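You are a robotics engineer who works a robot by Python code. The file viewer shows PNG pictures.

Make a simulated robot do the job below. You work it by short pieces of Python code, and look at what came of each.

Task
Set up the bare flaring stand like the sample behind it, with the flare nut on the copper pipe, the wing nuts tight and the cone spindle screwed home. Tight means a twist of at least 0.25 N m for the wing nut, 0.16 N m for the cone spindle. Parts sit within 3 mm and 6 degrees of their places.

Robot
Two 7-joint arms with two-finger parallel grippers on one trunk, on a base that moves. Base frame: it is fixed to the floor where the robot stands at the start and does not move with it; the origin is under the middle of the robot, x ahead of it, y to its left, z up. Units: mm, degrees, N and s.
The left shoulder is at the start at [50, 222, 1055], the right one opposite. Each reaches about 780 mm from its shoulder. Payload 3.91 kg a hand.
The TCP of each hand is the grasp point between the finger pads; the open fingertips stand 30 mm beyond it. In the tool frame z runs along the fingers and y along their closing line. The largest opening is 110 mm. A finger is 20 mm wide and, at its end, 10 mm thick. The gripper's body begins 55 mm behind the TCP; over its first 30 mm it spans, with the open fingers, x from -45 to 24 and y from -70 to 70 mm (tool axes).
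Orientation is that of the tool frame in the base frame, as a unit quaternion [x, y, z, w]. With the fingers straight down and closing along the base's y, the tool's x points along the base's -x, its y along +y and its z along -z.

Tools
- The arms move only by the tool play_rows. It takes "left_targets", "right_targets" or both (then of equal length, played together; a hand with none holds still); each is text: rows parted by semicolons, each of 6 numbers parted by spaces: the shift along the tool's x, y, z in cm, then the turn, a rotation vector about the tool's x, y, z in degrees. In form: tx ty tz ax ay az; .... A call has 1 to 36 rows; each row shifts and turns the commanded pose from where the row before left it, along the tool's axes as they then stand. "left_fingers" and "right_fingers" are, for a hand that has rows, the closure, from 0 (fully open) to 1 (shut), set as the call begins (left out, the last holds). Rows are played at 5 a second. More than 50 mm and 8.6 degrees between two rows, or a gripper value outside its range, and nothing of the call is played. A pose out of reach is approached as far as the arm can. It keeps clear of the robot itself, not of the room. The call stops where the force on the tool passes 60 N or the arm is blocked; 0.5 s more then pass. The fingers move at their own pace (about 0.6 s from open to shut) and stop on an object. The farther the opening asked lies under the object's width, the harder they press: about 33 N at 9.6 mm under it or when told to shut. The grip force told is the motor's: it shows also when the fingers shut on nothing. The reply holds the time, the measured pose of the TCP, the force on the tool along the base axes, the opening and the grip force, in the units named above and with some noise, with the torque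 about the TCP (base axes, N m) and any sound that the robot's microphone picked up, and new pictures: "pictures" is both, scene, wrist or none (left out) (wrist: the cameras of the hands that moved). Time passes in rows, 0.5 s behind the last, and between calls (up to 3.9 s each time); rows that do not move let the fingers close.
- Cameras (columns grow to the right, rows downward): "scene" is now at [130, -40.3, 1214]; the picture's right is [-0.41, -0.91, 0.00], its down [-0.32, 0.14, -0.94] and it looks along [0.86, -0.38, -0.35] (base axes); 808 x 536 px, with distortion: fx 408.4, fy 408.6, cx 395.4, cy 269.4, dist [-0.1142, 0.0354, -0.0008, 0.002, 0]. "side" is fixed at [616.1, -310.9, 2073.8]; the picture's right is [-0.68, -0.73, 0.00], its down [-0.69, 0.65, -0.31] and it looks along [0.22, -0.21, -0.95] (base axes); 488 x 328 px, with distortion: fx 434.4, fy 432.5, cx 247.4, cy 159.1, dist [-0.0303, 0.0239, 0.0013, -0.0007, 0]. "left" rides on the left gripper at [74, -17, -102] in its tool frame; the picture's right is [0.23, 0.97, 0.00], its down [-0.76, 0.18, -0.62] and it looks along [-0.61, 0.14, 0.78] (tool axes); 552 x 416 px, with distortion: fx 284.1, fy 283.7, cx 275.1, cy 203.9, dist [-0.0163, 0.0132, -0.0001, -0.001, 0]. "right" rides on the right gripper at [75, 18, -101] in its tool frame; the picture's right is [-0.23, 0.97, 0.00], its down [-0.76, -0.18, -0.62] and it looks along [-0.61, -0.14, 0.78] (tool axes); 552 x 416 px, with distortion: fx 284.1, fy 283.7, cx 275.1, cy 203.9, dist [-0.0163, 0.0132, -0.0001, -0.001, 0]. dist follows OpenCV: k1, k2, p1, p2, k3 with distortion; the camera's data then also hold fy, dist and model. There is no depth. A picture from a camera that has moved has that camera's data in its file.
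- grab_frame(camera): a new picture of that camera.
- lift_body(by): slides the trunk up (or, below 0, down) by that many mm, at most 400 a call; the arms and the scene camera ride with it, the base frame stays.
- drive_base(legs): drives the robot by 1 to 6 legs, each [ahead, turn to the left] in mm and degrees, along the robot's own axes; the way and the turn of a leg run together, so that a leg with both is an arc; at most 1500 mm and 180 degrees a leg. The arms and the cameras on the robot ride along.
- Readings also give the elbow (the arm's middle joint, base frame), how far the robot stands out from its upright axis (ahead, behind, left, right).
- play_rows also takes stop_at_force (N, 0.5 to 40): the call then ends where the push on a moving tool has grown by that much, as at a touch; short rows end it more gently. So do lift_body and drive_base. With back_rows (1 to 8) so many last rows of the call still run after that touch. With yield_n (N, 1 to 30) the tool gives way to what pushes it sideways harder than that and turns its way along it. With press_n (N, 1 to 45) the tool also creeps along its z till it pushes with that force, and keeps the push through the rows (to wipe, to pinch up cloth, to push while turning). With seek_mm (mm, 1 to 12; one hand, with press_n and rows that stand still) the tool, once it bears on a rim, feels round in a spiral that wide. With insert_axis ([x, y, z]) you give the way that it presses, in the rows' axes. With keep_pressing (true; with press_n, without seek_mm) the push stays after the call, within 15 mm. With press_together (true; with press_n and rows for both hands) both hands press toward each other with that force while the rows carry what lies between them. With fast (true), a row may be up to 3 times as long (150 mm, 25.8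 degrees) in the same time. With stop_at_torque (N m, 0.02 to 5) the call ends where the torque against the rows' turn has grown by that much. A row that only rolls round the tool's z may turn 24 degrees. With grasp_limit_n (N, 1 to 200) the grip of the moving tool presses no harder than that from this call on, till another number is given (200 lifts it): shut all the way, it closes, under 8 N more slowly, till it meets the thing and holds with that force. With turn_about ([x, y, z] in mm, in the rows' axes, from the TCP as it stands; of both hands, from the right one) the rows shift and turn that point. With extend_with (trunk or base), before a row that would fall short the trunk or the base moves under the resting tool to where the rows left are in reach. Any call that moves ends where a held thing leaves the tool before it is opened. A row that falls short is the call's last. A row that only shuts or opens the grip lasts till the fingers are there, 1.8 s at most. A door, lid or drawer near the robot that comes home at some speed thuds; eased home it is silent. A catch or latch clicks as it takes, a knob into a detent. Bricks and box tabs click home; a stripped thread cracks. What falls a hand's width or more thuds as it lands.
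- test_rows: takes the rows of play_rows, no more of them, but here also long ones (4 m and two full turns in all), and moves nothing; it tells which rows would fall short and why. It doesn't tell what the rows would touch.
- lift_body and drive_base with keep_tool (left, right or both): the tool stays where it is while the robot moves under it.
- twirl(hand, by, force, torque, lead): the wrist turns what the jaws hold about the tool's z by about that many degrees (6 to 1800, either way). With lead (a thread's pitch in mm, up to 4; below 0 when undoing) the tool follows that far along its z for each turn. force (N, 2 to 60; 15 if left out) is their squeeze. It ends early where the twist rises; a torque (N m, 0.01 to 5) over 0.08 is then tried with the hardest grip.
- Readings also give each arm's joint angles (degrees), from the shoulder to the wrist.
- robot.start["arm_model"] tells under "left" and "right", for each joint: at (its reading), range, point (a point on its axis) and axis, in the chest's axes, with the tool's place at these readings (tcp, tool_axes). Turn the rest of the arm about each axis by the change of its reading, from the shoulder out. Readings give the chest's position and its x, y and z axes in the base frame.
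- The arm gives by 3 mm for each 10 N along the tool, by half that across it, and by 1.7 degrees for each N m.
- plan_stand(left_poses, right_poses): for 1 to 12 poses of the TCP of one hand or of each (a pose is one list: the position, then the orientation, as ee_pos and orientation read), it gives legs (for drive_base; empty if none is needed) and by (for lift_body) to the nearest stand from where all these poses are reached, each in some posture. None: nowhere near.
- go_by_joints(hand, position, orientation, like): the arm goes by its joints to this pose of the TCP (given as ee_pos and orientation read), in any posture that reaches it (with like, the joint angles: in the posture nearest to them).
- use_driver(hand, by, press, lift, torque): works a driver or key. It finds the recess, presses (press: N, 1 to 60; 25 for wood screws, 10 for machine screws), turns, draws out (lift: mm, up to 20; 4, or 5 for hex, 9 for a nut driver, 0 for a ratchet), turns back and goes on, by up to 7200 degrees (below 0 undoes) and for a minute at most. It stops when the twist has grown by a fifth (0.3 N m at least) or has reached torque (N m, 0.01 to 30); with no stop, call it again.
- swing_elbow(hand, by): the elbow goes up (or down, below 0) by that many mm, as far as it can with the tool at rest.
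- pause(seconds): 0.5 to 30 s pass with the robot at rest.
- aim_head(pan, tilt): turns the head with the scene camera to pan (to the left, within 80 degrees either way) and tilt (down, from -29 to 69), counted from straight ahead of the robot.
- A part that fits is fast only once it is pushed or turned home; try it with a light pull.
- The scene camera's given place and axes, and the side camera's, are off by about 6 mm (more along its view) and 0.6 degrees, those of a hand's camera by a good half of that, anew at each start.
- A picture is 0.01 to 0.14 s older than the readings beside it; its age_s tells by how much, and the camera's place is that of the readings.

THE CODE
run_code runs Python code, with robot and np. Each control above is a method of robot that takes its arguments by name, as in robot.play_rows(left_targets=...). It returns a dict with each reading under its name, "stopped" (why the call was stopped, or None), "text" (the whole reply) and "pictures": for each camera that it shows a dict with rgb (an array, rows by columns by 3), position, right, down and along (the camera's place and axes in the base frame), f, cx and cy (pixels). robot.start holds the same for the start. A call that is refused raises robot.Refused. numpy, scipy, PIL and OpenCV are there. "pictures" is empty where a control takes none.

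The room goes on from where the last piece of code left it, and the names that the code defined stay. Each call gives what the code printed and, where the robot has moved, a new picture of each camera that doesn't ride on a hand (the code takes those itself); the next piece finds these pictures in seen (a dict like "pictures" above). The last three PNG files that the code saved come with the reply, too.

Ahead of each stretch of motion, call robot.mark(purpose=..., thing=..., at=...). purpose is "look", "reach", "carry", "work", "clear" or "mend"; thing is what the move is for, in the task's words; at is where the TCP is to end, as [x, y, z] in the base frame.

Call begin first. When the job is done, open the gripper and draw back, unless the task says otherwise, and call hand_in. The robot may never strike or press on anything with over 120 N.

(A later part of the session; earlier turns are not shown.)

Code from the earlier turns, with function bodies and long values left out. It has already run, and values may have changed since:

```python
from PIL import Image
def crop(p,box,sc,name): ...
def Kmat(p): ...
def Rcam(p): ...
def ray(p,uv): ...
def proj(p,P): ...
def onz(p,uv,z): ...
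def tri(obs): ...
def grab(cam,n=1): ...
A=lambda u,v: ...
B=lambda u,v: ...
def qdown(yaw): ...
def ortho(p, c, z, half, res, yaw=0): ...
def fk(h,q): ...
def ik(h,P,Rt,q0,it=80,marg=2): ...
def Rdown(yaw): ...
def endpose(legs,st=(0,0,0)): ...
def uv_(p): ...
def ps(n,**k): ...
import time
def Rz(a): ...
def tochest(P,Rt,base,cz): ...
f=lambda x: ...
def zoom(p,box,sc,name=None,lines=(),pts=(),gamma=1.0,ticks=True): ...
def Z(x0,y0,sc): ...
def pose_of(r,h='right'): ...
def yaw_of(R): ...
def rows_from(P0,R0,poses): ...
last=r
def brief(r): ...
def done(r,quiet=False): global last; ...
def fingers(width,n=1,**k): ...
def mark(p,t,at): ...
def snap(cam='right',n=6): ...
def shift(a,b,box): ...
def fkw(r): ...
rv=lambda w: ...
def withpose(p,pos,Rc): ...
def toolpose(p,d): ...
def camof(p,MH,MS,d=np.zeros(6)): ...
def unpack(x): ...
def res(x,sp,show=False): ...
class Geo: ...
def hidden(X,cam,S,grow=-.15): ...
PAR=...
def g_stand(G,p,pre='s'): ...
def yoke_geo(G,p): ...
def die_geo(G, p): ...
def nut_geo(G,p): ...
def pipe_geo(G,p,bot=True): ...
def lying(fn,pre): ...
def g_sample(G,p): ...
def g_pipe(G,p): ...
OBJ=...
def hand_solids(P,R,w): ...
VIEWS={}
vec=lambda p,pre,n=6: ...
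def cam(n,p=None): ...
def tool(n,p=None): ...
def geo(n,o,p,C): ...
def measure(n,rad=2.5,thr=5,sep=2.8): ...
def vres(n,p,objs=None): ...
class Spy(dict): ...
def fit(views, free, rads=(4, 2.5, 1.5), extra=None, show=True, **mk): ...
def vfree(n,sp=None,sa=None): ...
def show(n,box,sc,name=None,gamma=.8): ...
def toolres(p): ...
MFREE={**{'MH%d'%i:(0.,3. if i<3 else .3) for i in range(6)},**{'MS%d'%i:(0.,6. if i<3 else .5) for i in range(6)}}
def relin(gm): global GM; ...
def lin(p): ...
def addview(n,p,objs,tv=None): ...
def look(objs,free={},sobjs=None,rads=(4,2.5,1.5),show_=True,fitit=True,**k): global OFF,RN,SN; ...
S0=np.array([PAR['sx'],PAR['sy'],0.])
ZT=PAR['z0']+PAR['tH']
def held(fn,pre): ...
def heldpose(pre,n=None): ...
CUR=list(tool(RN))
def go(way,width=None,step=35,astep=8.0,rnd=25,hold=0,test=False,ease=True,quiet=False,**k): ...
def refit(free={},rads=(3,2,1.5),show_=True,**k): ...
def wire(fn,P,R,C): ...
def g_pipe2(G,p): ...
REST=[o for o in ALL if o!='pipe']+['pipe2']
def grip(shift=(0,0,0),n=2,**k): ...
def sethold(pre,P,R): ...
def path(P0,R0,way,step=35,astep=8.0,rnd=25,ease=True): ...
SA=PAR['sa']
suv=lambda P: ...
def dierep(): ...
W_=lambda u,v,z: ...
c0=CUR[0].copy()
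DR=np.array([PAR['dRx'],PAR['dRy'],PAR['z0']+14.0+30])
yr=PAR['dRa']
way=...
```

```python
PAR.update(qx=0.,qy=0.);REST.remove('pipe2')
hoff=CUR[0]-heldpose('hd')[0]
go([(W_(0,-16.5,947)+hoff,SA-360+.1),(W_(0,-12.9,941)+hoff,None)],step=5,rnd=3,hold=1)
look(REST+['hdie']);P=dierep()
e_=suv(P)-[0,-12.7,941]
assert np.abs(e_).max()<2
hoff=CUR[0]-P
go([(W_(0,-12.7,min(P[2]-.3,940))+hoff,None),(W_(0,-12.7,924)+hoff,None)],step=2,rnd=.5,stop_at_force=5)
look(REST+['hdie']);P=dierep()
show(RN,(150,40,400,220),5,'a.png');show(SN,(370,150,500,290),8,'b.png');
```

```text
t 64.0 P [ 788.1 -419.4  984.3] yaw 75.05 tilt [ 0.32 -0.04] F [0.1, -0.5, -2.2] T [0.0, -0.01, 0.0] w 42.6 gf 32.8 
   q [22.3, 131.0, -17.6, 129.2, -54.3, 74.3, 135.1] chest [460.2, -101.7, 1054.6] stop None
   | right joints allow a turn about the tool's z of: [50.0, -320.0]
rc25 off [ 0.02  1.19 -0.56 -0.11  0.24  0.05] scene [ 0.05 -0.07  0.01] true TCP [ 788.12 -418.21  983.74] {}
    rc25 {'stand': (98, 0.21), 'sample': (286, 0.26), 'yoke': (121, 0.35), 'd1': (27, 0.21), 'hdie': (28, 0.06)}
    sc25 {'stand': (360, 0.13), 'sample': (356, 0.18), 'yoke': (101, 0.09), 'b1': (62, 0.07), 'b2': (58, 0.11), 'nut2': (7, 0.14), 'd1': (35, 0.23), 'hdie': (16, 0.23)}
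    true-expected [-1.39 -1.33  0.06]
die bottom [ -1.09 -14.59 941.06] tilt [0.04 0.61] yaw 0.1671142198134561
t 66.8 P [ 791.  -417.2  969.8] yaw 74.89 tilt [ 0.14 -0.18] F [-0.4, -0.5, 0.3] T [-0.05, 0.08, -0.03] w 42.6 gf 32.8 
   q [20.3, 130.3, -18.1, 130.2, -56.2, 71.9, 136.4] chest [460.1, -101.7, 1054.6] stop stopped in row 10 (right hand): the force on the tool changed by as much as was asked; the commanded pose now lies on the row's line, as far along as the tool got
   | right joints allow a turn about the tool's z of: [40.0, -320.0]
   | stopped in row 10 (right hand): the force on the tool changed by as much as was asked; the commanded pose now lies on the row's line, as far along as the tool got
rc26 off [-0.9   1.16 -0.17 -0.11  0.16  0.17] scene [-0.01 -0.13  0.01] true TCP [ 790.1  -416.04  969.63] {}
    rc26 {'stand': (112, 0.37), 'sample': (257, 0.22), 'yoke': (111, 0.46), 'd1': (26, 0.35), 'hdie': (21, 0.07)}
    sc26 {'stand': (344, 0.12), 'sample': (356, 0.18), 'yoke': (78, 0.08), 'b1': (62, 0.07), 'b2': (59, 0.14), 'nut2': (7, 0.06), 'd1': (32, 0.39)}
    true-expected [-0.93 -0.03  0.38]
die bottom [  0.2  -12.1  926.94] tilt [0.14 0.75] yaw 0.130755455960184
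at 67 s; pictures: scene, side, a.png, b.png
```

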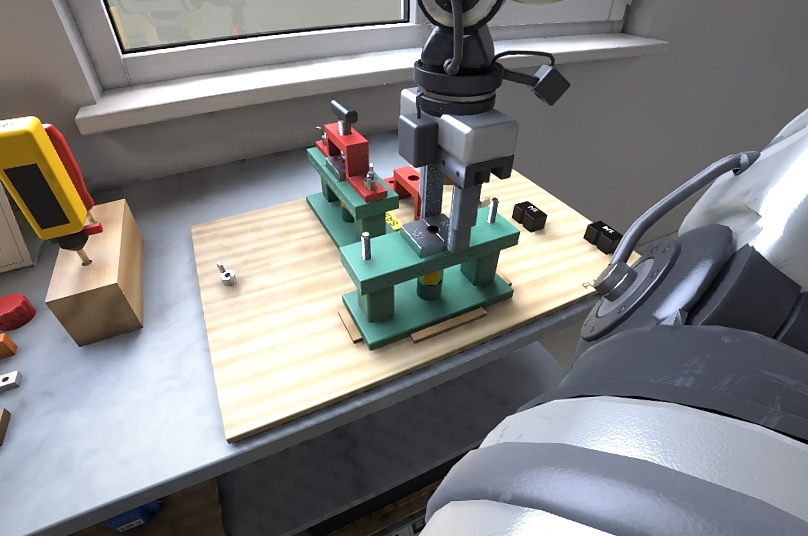

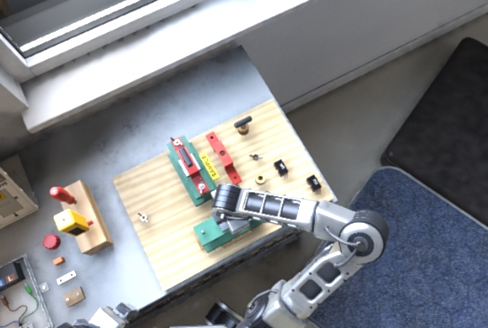

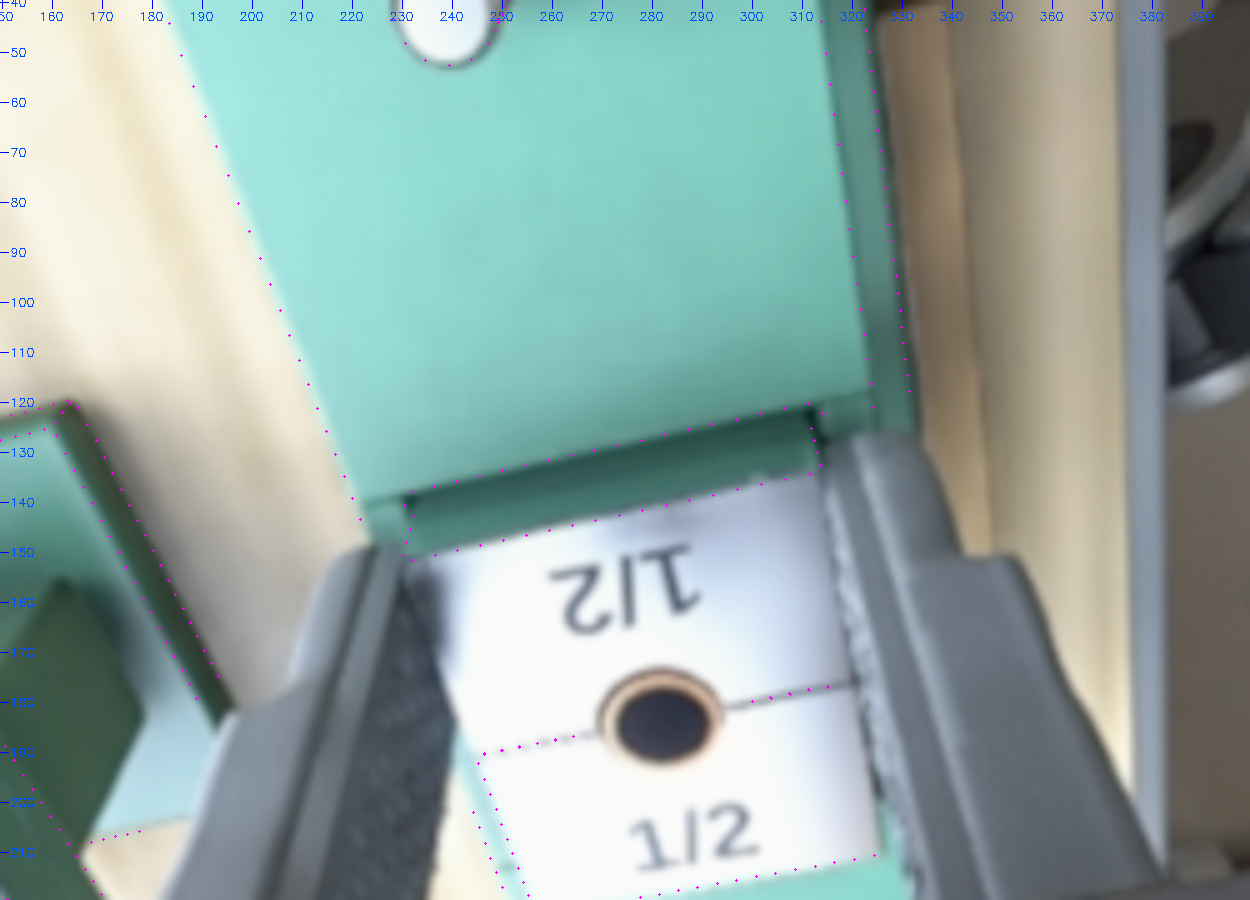

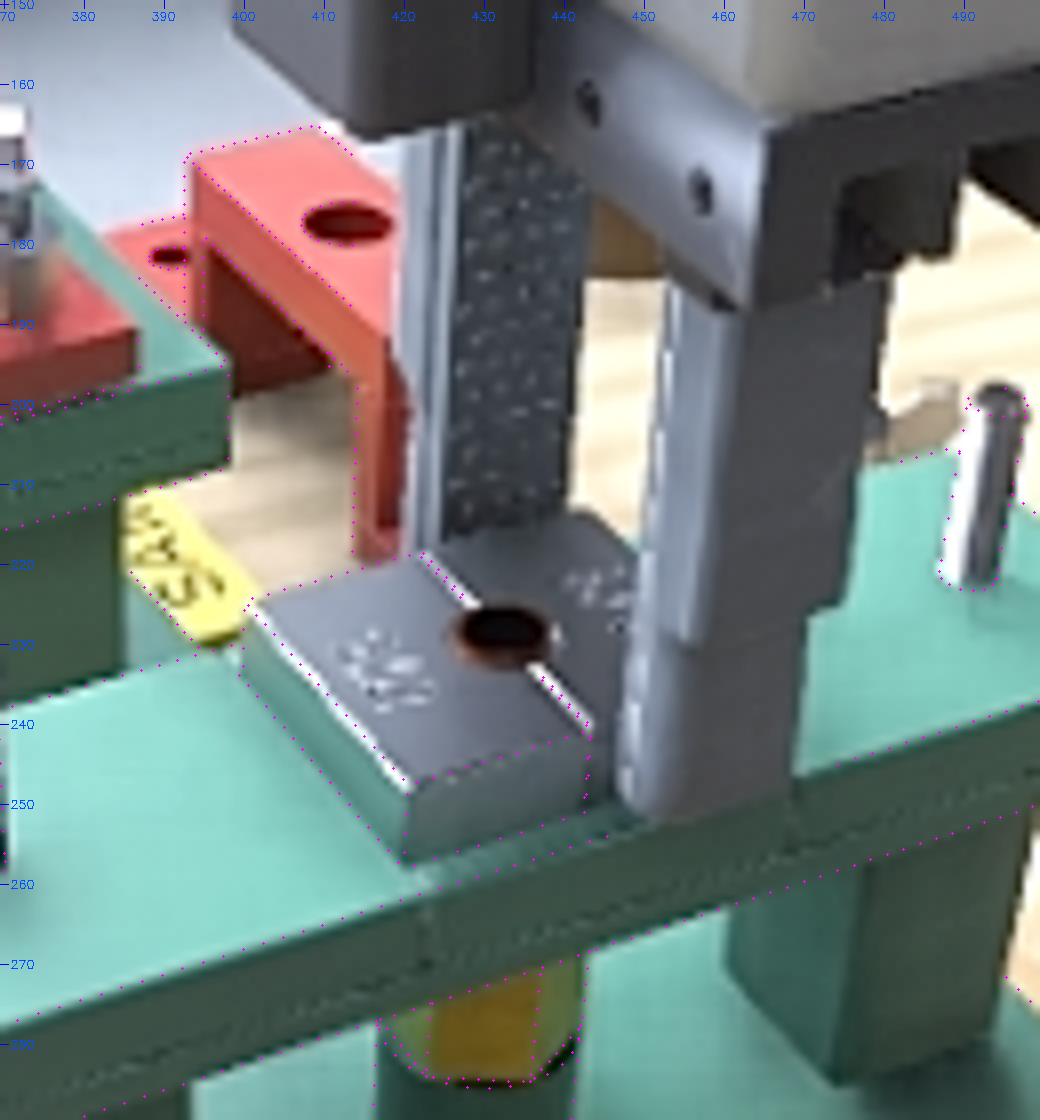

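```python
mark('clear','die half 1/2',CUR[0]+[0,0,25])
fingers(96)
c0=CUR[0].copy()
YK=np.array([PAR['yx'],PAR['yy'],PAR['z0']+30+30]);yy=PAR['ya']-270
way=[(c0+[0,0,25],None),(c0+[0,-5,68],None),([YK[0]-10,YK[1],1030],yy),([YK[0],YK[1],990],yy),([YK[0],YK[1],943],None)]
go(way,test=True)
mark('reach','yoke',YK)
go(way,rnd=35,step=30,hold=1)
OBJ['d2']=lambda G,p:die_geo(G.at(W_(p['d2u'],p['d2v'],p['d2z']),Rz(SA+p['d2a'])),p);PAR.update(d2u=0.,d2v=-12.2,d2z=926.6,d2a=0.);REST.append('d2')
look(REST,dict(sx=.5,sy=.5,sa=.3,d2u=.5,d2v=.5,d2z=.5,d1u=.5,d1v=.5));print('yoke in tool',CUR[1].T@(YK-CUR[0]))
show(RN,(0,0,552,260),2.8,'a.png');show(SN,(300,60,560,310),5,'b.png');
```

```text
t 68.2 P [ 790.7 -416.8  969.5] yaw 75.05 tilt [ 0.21 -0.27] F [-0.3, 0.0, 0.0] T [0.02, 0.0, -0.02] w 96.2 gf 0.1 
   q [19.9, 130.2, -17.9, 130.2, -56.3, 71.8, 136.7] chest [460.1, -101.7, 1054.6] stop None
   | right_mean force: [-0.27, -0.05, -0.12]
   | right joints allow a turn about the tool's z of: [40.0, -320.0]
15 every row is in reach
t 71.9 P [ 950.2 -526.2  942.3] yaw 75.46 tilt [0.18 0.14] F [-0.1, 0.2, 0.1] T [-0.01, 0.01, -0.01] w 96.2 gf 0.0 
   q [-20.5, 124.1, 0.4, 84.2, -54.2, 73.0, 110.1] chest [460.1, -101.7, 1054.6] stop None
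   | right joints allow a turn about the tool's z of: [80.0, -290.0]
rc27 off [-1.23  0.97  1.25  0.11  0.08  0.03] scene [ 0.1  -0.06  0.01] true TCP [ 948.97 -525.23  943.55] {'sx': 792.85, 'sy': -404.28, 'sa': 74.79, 'd2u': 0.03, 'd2v': -11.99, 'd2z': 926.49, 'd1u': 0.36, 'd1v': 12.67}
    rc27 {'stand': (59, 0.07), 'sample': (74, 0.35), 'yoke': (311, 0.24)}
    sc27 {'stand': (377, 0.12), 'sample': (356, 0.18), 'yoke': (130, 0.1), 'b1': (58, 0.06), 'b2': (53, 0.18), 'nut2': (7, 0.11), 'd1': (29, 0.19), 'd2': (29, 0.08)}
    true-expected [-0.91  0.44  0.55]
yoke in tool [ 0.34 -0.97 30.75]
at 72 s; pictures: scene, side, a.png, b.png
```

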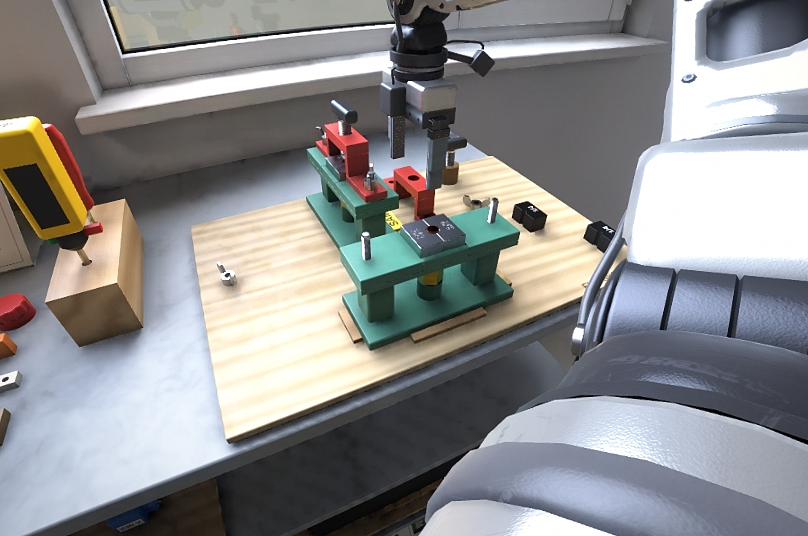

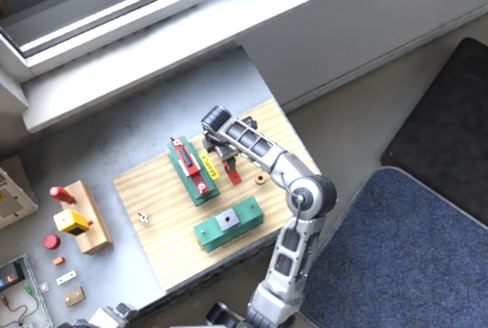

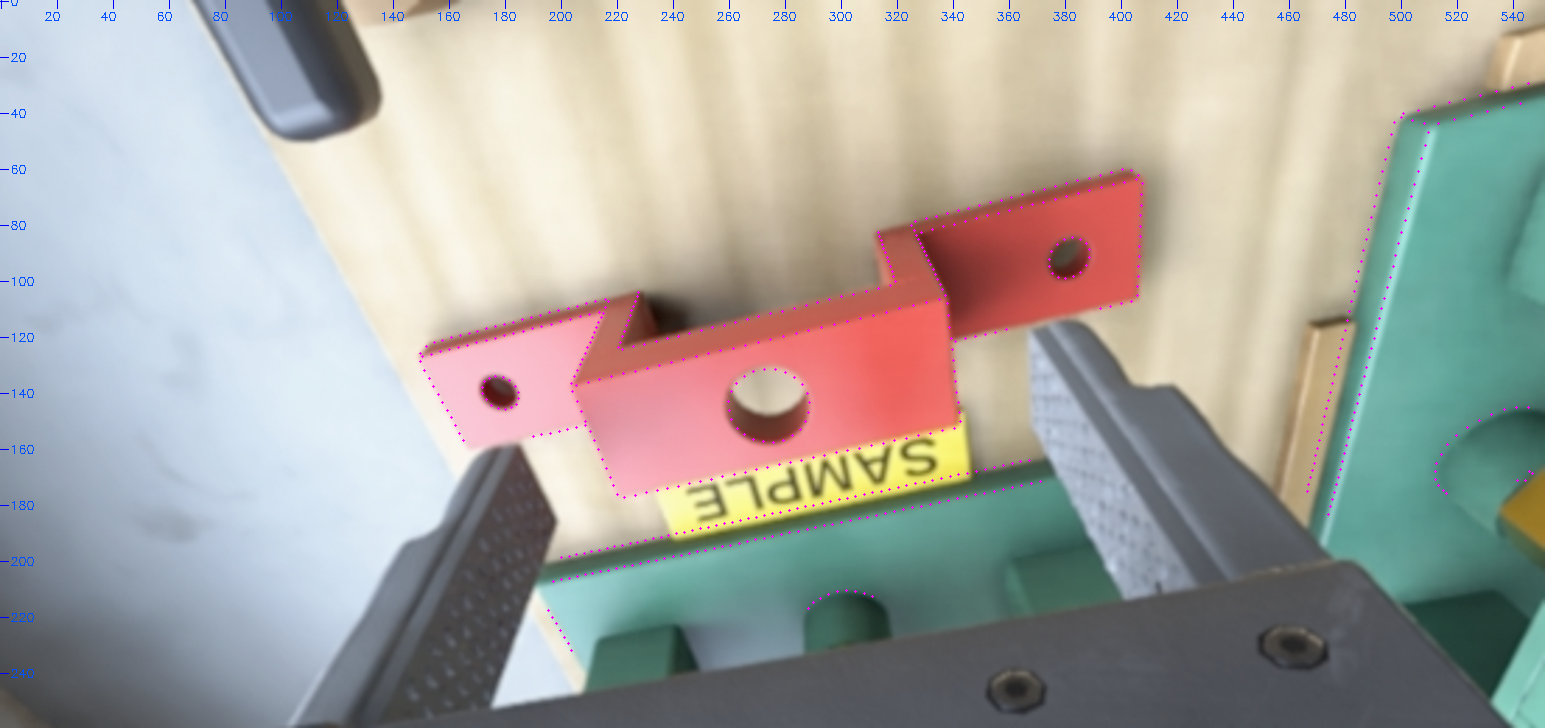

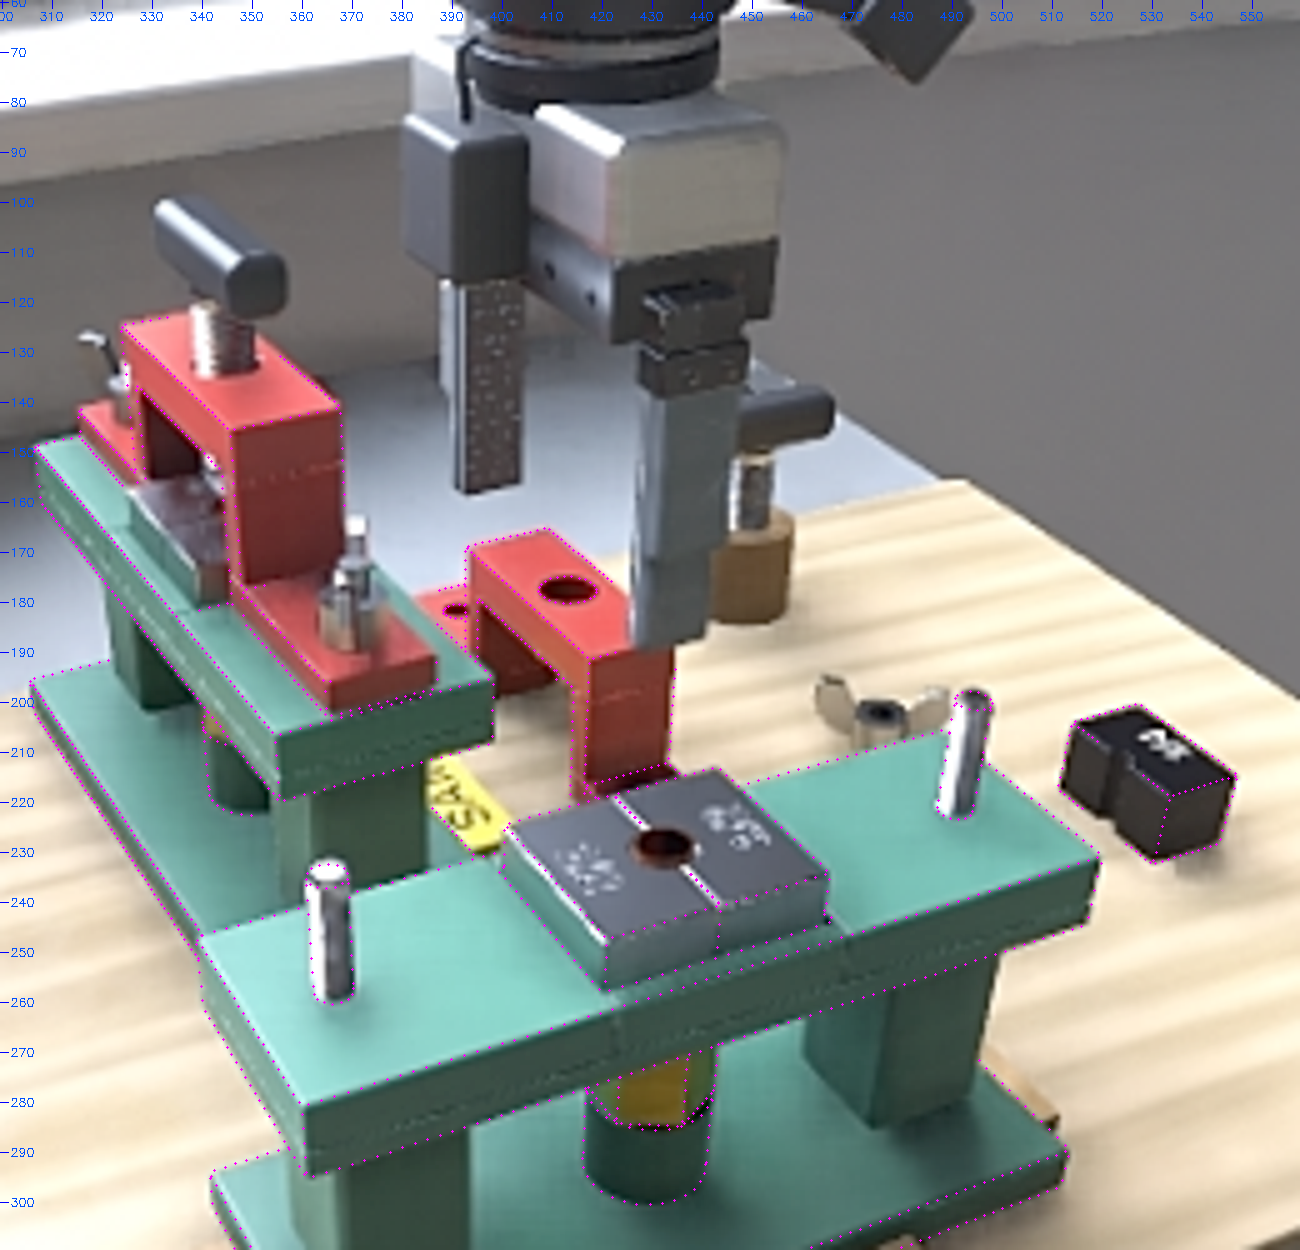

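```python
go([(YK+[0,0,24],yy),(YK,None)],step=7,rnd=3,stop_at_force=5)
look(REST);print('yoke in tool',CUR[1].T@(YK-CUR[0]))
assert np.linalg.norm(YK-CUR[0])<3.5
grip((YK-CUR[0])*.6)
assert 72<last['right_grip_width']<78
sethold('hy',[PAR['yx'],PAR['yy'],PAR['z0']],Rz(PAR['ya']));OBJ['hyoke']=held(yoke_geo,'hy');REST.remove('yoke')
way=[(YK+[0,0,115],None),(W_(70,-70,1065),yy+25),(W_(0,0,1062),SA-270),(W_(0,0,1036),None)]
go(way+[(W_(0,0,998),None)],step=30,rnd=35,test=True)
mark('carry','yoke',W_(0,0,998))
go(way,step=28,rnd=35,hold=1)
look(REST+['hyoke'],dict(hyx=1.,hyy=.3,hyz=.7,hya=1.,hyry=1.,hyrx=.5,sx=.3,sy=.3,sa=.2))
def yrep():
    P,R=heldpose('hy');Sx=np.array([PAR['sx'],PAR['sy'],0]);ya_=(np.degrees(np.arctan2(R[1,0],R[0,0]))-PAR['sa']+90)%180-90
    print('yoke bottom',suv(P-Sx+S0),'tilt',np.degrees(R[:2,2]),'yaw',ya_);return P-Sx,ya_
yrep()
show(RN,(100,20,460,220),4.2,'a.png');show(SN,(330,120,540,300),6,'b.png');
```

```text
t 73.7 P [ 951.4 -527.8  911.6] yaw 75.46 tilt [0.18 0.14] F [-0.2, -0.5, 0.3] T [0.0, -0.03, -0.01] w 96.2 gf 0.1 
   q [-24.2, 122.8, 0.4, 84.8, -55.2, 68.8, 110.5] chest [460.1, -101.7, 1054.6] stop None
   | right joints allow a turn about the tool's z of: [80.0, -290.0]
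rc28 off [-0.64  1.18  1.03  0.09  0.13  0.02] scene [ 0.14 -0.09  0.03] true TCP [ 950.76 -526.62  912.63] {}
    rc28 {'stand': (25, 0.07), 'sample': (57, 0.38), 'yoke': (299, 0.27)}
    sc28 {'stand': (376, 0.12), 'sample': (355, 0.18), 'yoke': (115, 0.11), 'b1': (57, 0.07), 'b2': (54, 0.21), 'nut2': (7, 0.08), 'd1': (30, 0.21), 'd2': (29, 0.08)}
    true-expected [ 0.88 -0.94 -0.17]
yoke in tool [-0.7   1.08 -0.17]
t 74.5 P [ 951.4 -528.   912.5] yaw 75.94 tilt [0.18 0.14] F [-2.9, 0.1, 3.8] T [-0.28, -0.81, -0.02] w 76.1 gf 32.9 
   q [-24.0, 122.8, 0.3, 85.1, -55.4, 68.8, 110.3] chest [460.1, -101.7, 1054.6] stop None
   | right joints allow a turn about the tool's z of: [80.0, -290.0]
22 every row is in reach
t 79.0 P [ 793.  -404.6 1030.6] yaw 164.83 tilt [ 0.21 -0.14] F [0.6, 0.2, -3.6] T [-0.04, -0.01, 0.0] w 76.1 gf 33.3 
   q [22.6, 113.7, 1.9, 124.2, -57.3, 97.6, 57.5] chest [459.7, -101.3, 1055.3] stop None
   | right joints allow a turn about the tool's z of: [130.0, -240.0]
rc29 off [-0.81  0.52  1.49  0.06  0.23  0.11] scene [ 0.1  -0.22  0.06] true TCP [ 792.19 -404.08 1032.09] {'hyx': 0.32, 'hyy': 0.24, 'hyz': 59.54, 'hya': -90.09, 'hyry': 0.63, 'hyrx': -0.19, 'sx': 792.97, 'sy': -404.43, 'sa': 74.77}
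    rc29 {'stand': (190, 0.32), 'd1': (22, 0.86), 'd2': (11, 0.2), 'hyoke': (280, 0.39)}
    sc29 {'stand': (356, 0.13), 'sample': (304, 0.18), 'b1': (62, 0.09), 'b2': (55, 0.15), 'nut2': (7, 0.07), 'd1': (26, 0.33), 'd2': (31, 0.07), 'hyoke': (274, 0.16)}
    true-expected [-0.65  0.22 -3.91]
yoke bottom [ -0.53  -0.2  972.55] tilt [-0.54  0.43] yaw 0.07590852402053372
at 79 s; pictures: scene, side, a.png, b.png
```

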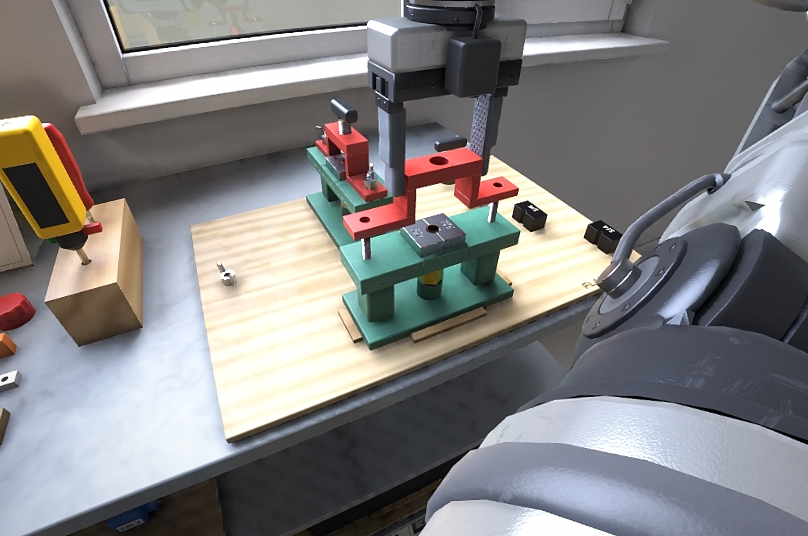

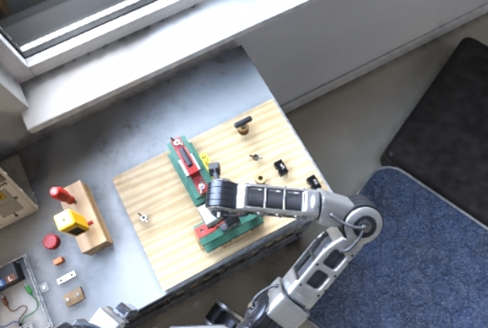

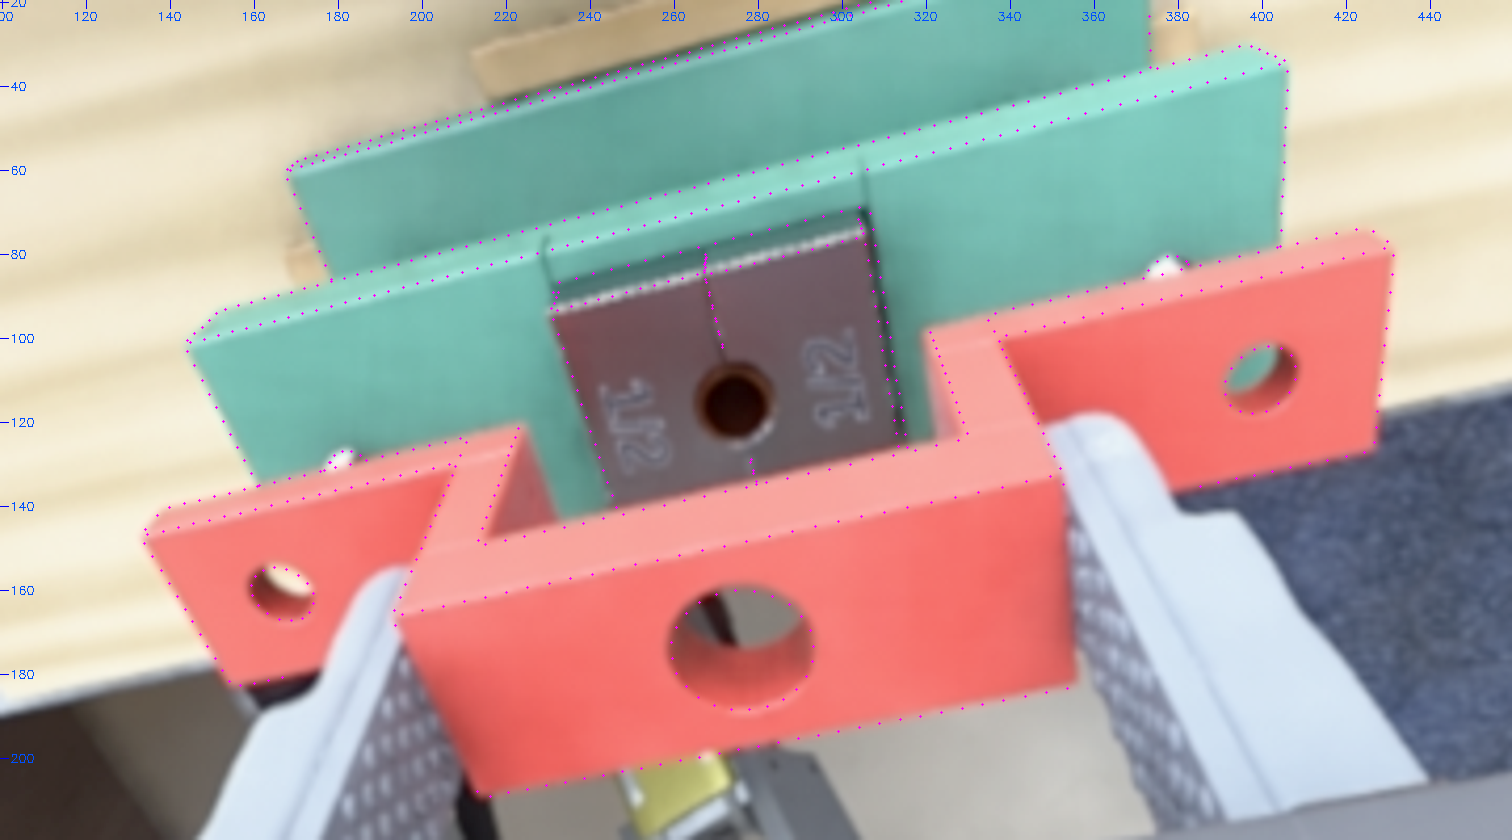

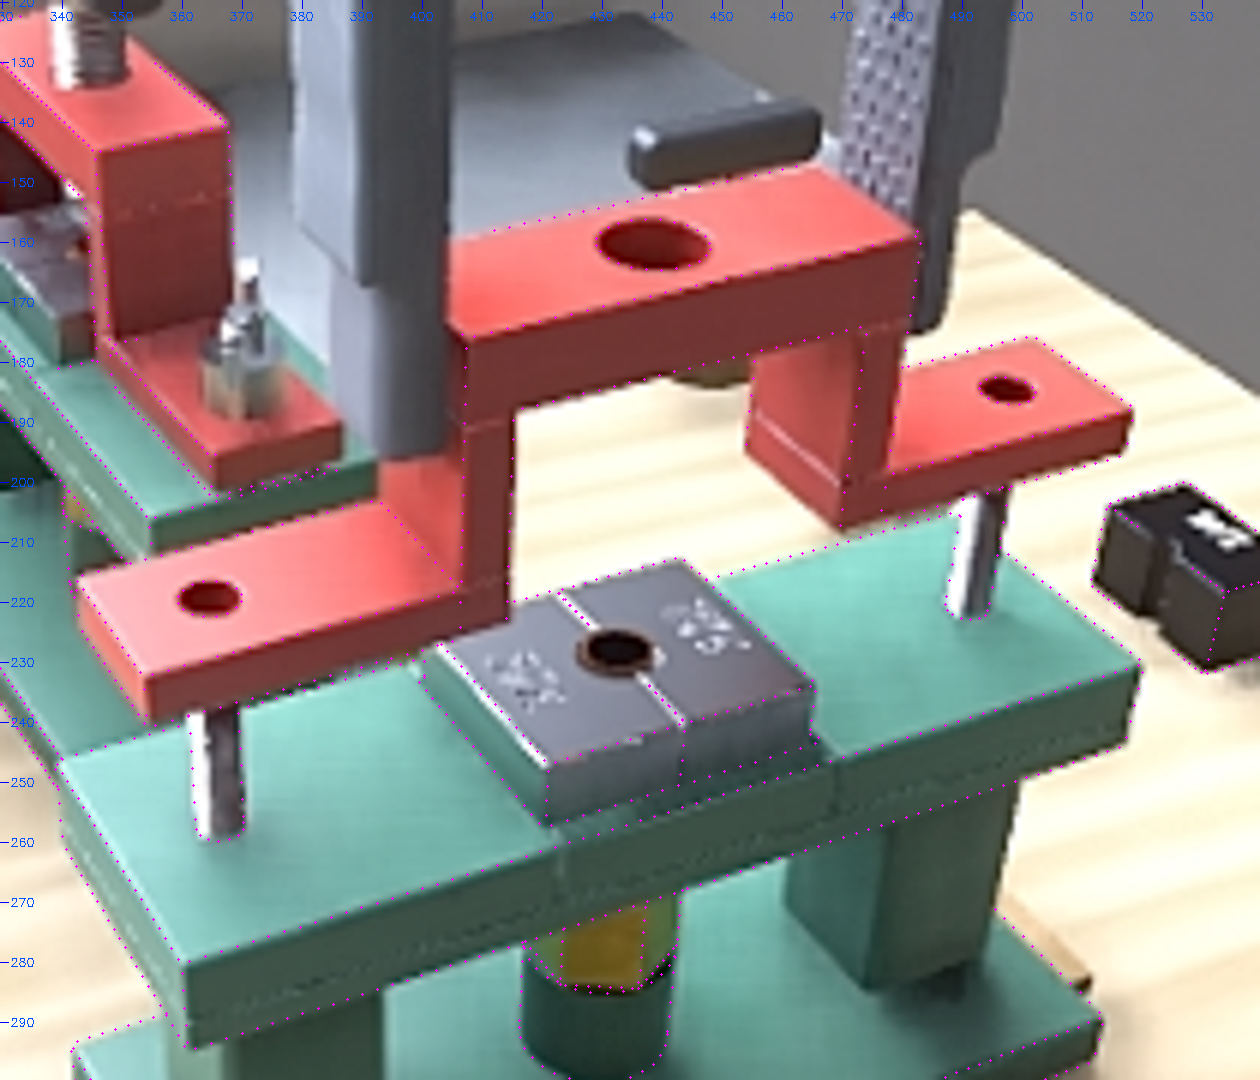

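```python
e_,ya_=yrep();c0=CUR[0]-[e_[0],e_[1],0]
go([(c0+[0,0,-2],SA-270),(c0+[0,0,-(e_[2]-ZT)-2.5],None)],step=3,rnd=1,stop_at_force=5)
look(REST+['hyoke'],dict(sx=.3,sy=.3,sa=.2));yrep()
show(RN,(100,20,460,220),4.2,'a.png');show(SN,(330,120,540,300),6,'b.png');
```

```text
yoke bottom [ -0.53  -0.2  972.55] tilt [-0.54  0.43] yaw 0.07590852402053372
t 82.6 P [ 792.8 -403.3  997.3] yaw 164.94 tilt [ 0.11 -0.02] F [0.2, 0.5, -2.1] T [0.07, -0.02, 0.01] w 76.1 gf 32.8 
   q [26.0, 110.7, -6.0, 128.1, -62.3, 94.4, 58.8] chest [459.6, -101.3, 1055.3] stop stopped in row 13 (right hand): the force on the tool changed by as much as was asked; the commanded pose now lies on the row's line, as far along as the tool got
   | right joints allow a turn about the tool's z of: [130.0, -240.0]
   | stopped in row 13 (right hand): the force on the tool changed by as much as was asked; the commanded pose now lies on the row's line, as far along as the tool got
rc30 off [-0.84 -0.89  0.65  0.14  0.23  0.02] scene [ 0.11 -0.18  0.11] true TCP [ 791.96 -404.19  997.95] {'sx': 792.95, 'sy': -404.42, 'sa': 74.73}
    rc30 {'stand': (205, 0.41), 'd1': (14, 0.82), 'd2': (12, 0.23), 'hyoke': (273, 0.39)}
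    sc30 {'stand': (281, 0.14), 'sample': (307, 0.18), 'b1': (57, 0.09), 'b2': (58, 0.12), 'nut2': (7, 0.07), 'd1': (13, 0.31), 'd2': (18, 0.15), 'hyoke': (234, 0.14)}
    true-expected [-0.03 -1.41 -0.84]
yoke bottom [ -0.85  -0.17 938.41] tilt [-0.45  0.22] yaw 0.1347123715019194
at 83 s; pictures: scene, side, a.png, b.png
```

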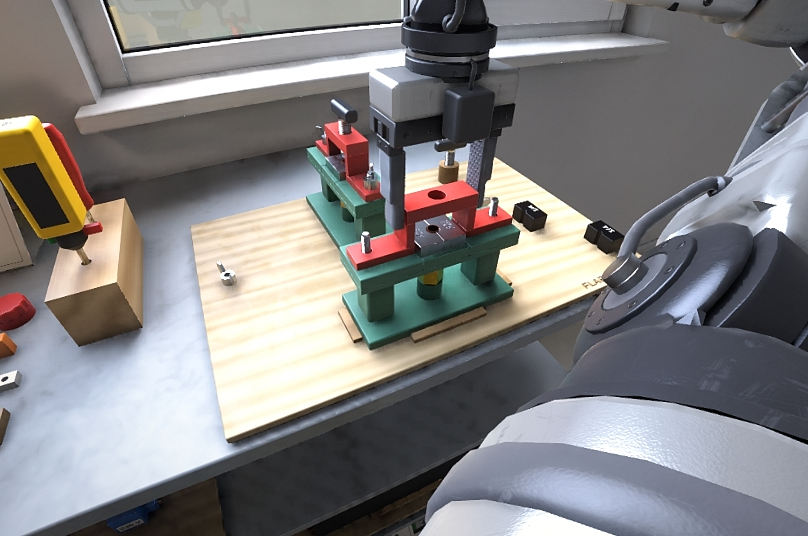

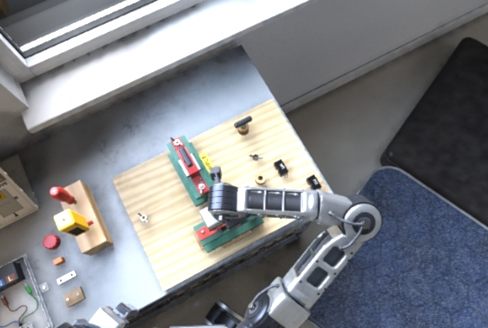

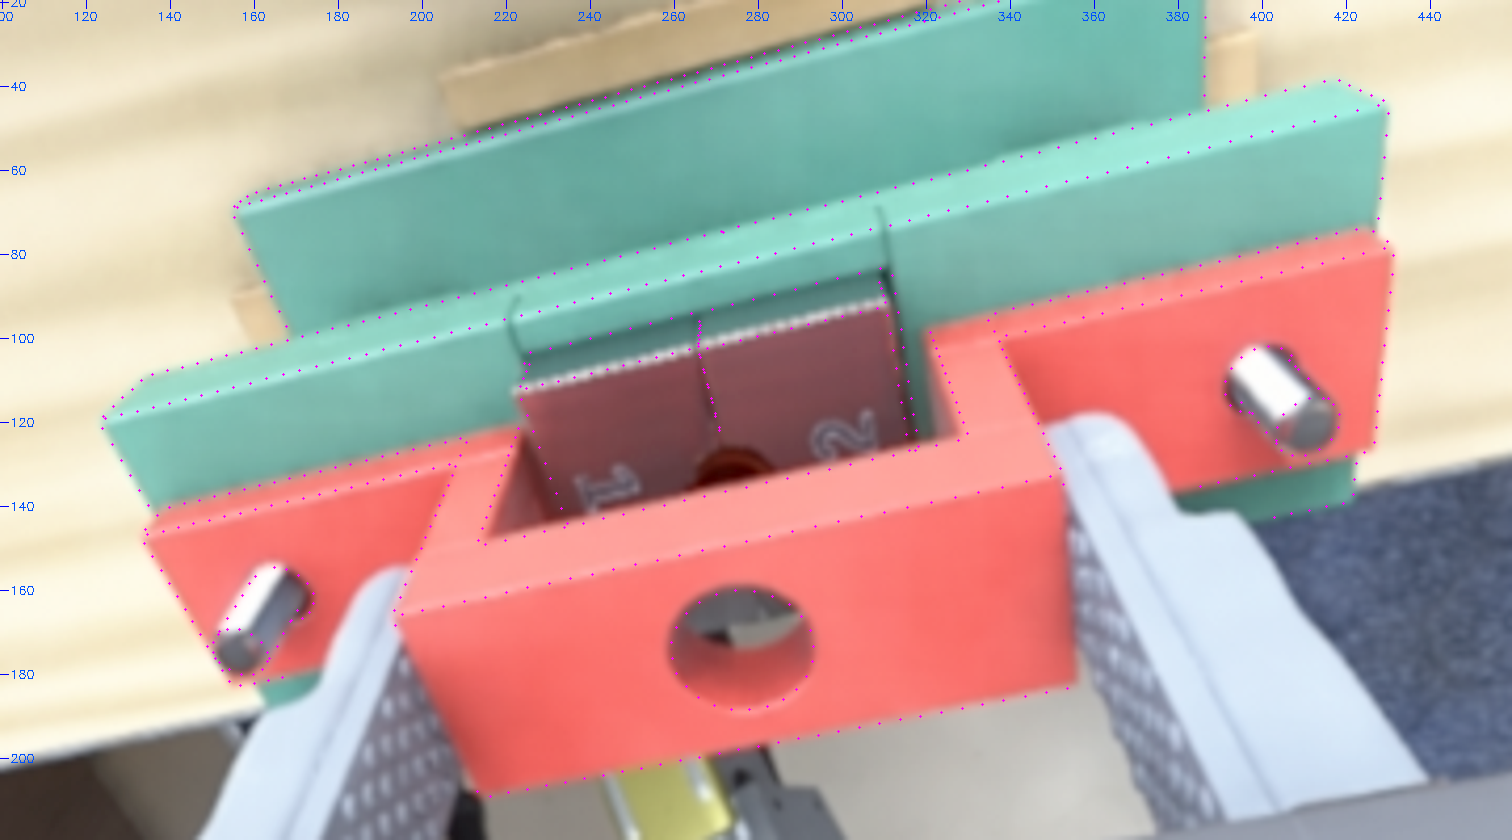

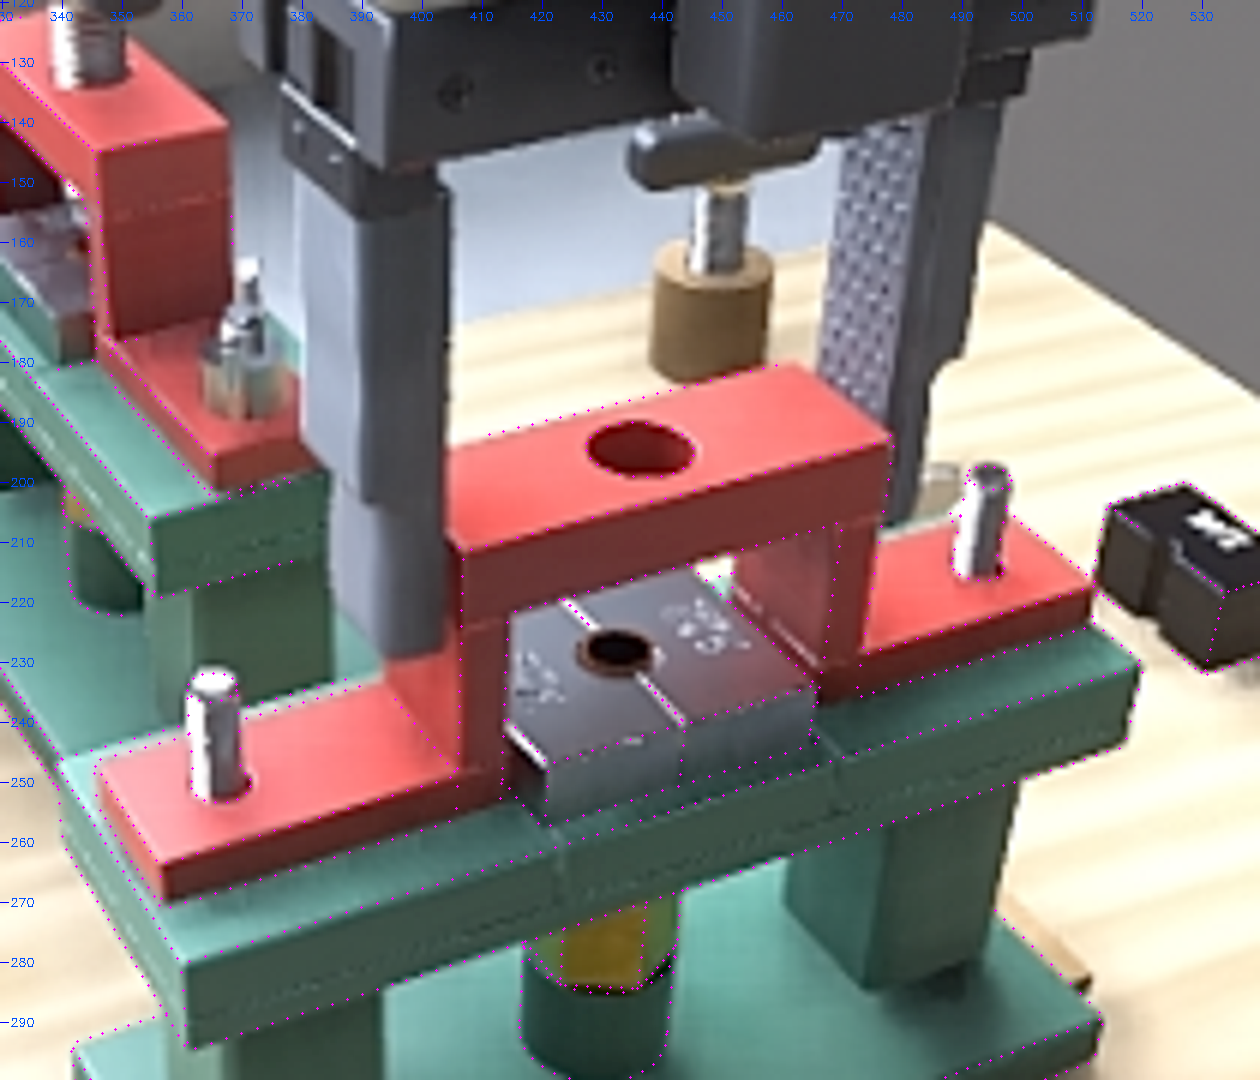

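```python
vs2=['rc1','rc2','rc3','sc2','sc4','sc1','rc5','rc6','rc7','rc9','rc10','rc11','rc15','rc19','rc22','rc24','rc25','rc27','rc29','sc29','rc30','sc9']
for n in vs2: VIEWS[n]['objs']=[o for o in VIEWS[n]['objs'] if o not in('dL','pipe2')]
F2=dict(MFREE)
for k in 'z0 sx sy sa tL tW tH tT bL bW bH pL pW kR kH sD sR mx my ma yx yy ya yL yW yF yB yH yT yI yr yh dL dW dH dRx dRy dRa b1x b1y b1a b2x b2y b2a nx ny na nA nH nr fa fo s1 s2 s3 s4 hyx hyy hyz hya hyrx hyry hnx hny hnz d1u d1v d1z d2u d2v d2z'.split(): F2[k]=1.
for n in vs2: F2.update(vfree(n))
F2.update(vfree('sc1',.5,.1))
_h=OBJ['hdie']
def _hd(G,p): G.use=False;_h(G,p)
OBJ['hdie']=_hd
old=dict(PAR);t=time.time();fit(vs2,F2,(2,1.5),toolres,show=False,thr=3);print(time.time()-t)
print({k:(round(float(old[k]),2),round(PAR[k],2)) for k in F2 if '_' not in k})
print({n:vec(PAR,n+'_').round(1).tolist() for n in vs2 if n[0]=='r'})
ims=[]
for n in ['rc3','rc5','rc6','rc9','rc10','rc22','rc23','sc9']:
    C=cam(n);u=proj(C,[885.5,-594.5,866])[0].round().astype(int);ims.append(zoom(C,(u[0]-40,u[1]-35,u[0]+40,u[1]+35),5,gamma=1.2,pts=[[885.5,-594.5,866]]))
Image.fromarray(np.vstack([np.hstack(ims[:4]),np.hstack(ims[4:])])).save('a.png')
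```

```text
14.79554295539856
{'MH0': (-1.53, -1.35), 'MH1': (-0.67, -0.66), 'MH2': (-6.85, -6.76), 'MH3': (0.11, 0.19), 'MH4': (0.22, 0.21), 'MH5': (-0.21, -0.23), 'MS0': (2.45, 2.25), 'MS1': (-0.31, -0.68), 'MS2': (3.23, 3.3), 'MS3': (0.21, 0.27), 'MS4': (0.17, 0.15), 'MS5': (0.24, 0.21), 'z0': (852.8, 852.41), 'sx': (792.95, 792.98), 'sy': (-404.42, -404.32), 'sa': (74.73, 74.7), 'tL': (89.61, 89.6), 'tW': (27.64, 27.63), 'tH': (85.33, 85.52), 'tT': (17.75, 18.06), 'bL': (89.19, 89.18), 'bW': (39.16, 39.14), 'bH': (11.59, 11.61), 'pL': (26.27, 26.35), 'pW': (22.47, 22.46), 'kR': (13.76, 13.69), 'kH': (33.66, 33.71), 'sD': (71.85, 71.98), 'sR': (3.77, 3.67), 'mx': (973.65, 973.8), 'my': (-429.85, -429.91), 'ma': (-13.75, -13.74), 'yx': (949.88, 949.92), 'yy': (-525.67, -525.91), 'ya': (-14.26, -14.29), 'yL': (87.74, 87.81), 'yW': (13.96, 13.85), 'yF': (8.84, 8.79), 'yB': (37.81, 37.73), 'yH': (49.96, 49.84), 'yT': (13.16, 13.79), 'yI': (29.96, 29.33), 'yr': (8.31, 8.65), 'yh': (4.64, 4.8), 'dL': (21.25, 21.33), 'dW': (24.79, 24.73), 'dH': (22.98, 22.89), 'dRx': (914.3, 914.2), 'dRy': (-692.26, -692.19), 'dRa': (-165.45, -165.52), 'b1x': (810.5, 810.52), 'b1y': (-623.97, -624.12), 'b1a': (74.85, 74.69), 'b2x': (712.98, 712.75), 'b2y': (-659.56, -659.57), 'b2a': (74.62, 74.62), 'nx': (946.35, 946.28), 'ny': (-578.73, -578.94), 'na': (5.63, 5.26), 'nA': (12.01, 11.98), 'nH': (20.31, 20.23), 'nr': (6.73, 6.76), 'fa': (9.43, 9.43), 'fo': (1.02, 1.02), 's1': (22.9, 23.02), 's2': (25.43, 25.43), 's3': (46.37, 46.37), 's4': (-64.0, -63.98), 'hyx': (0.32, 0.29), 'hyy': (0.24, 0.23), 'hyz': (59.54, 59.52), 'hya': (-90.09, -90.15), 'hyrx': (-0.19, -0.17), 'hyry': (0.63, 0.52), 'hnx': (-1.15, -1.12), 'hny': (0.02, 0.03), 'hnz': (39.52, 39.31), 'd1u': (0.36, -0.03), 'd1v': (12.67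, 13.17), 'd1z': (926.34, 926.12), 'd2u': (0.03, 0.15), 'd2v': (-11.99, -12.18), 'd2z': (926.49, 926.2)}
{'rc1': [0.6, -0.2, 0.5, 0.1, 0.1, 0.0], 'rc2': [-0.5, 0.0, 0.0, 0.1, 0.0, -0.0], 'rc3': [-0.4, 2.0, -0.2, 0.1, 0.0, -0.1], 'rc5': [-0.7, 0.1, 0.2, 0.0, 0.0, -0.1], 'rc6': [-0.5, -0.7, 0.5, -0.0, 0.0, 0.0], 'rc7': [-0.3, 0.6, -0.9, 0.0, 0.1, -0.1], 'rc9': [-1.1, 0.3, 0.9, 0.1, 0.0, 0.0], 'rc10': [-0.6, 0.5, 0.4, -0.0, 0.1, -0.0], 'rc11': [-1.0, -0.1, 0.0, -0.1, 0.1, -0.0], 'rc15': [-0.5, -1.1, -1.0, -0.1, 0.0, -0.0], 'rc19': [-0.7, 0.9, 0.8, 0.1, -0.0, 0.0], 'rc22': [-1.9, 1.6, -0.5, 0.0, 0.1, 0.1], 'rc24': [-1.9, 2.4, 0.4, -0.2, 0.1, -0.0], 'rc25': [0.1, 1.2, -0.9, -0.2, 0.2, 0.0], 'rc27': [-1.2, 0.7, 0.8, 0.1, 0.1, 0.0], 'rc29': [-0.7, 0.4, 1.2, 0.1, 0.2, 0.1], 'rc30': [-0.7, -0.8, 0.2, 0.1, 0.3, 0.0]}
at 83 s; pictures: a.png
```

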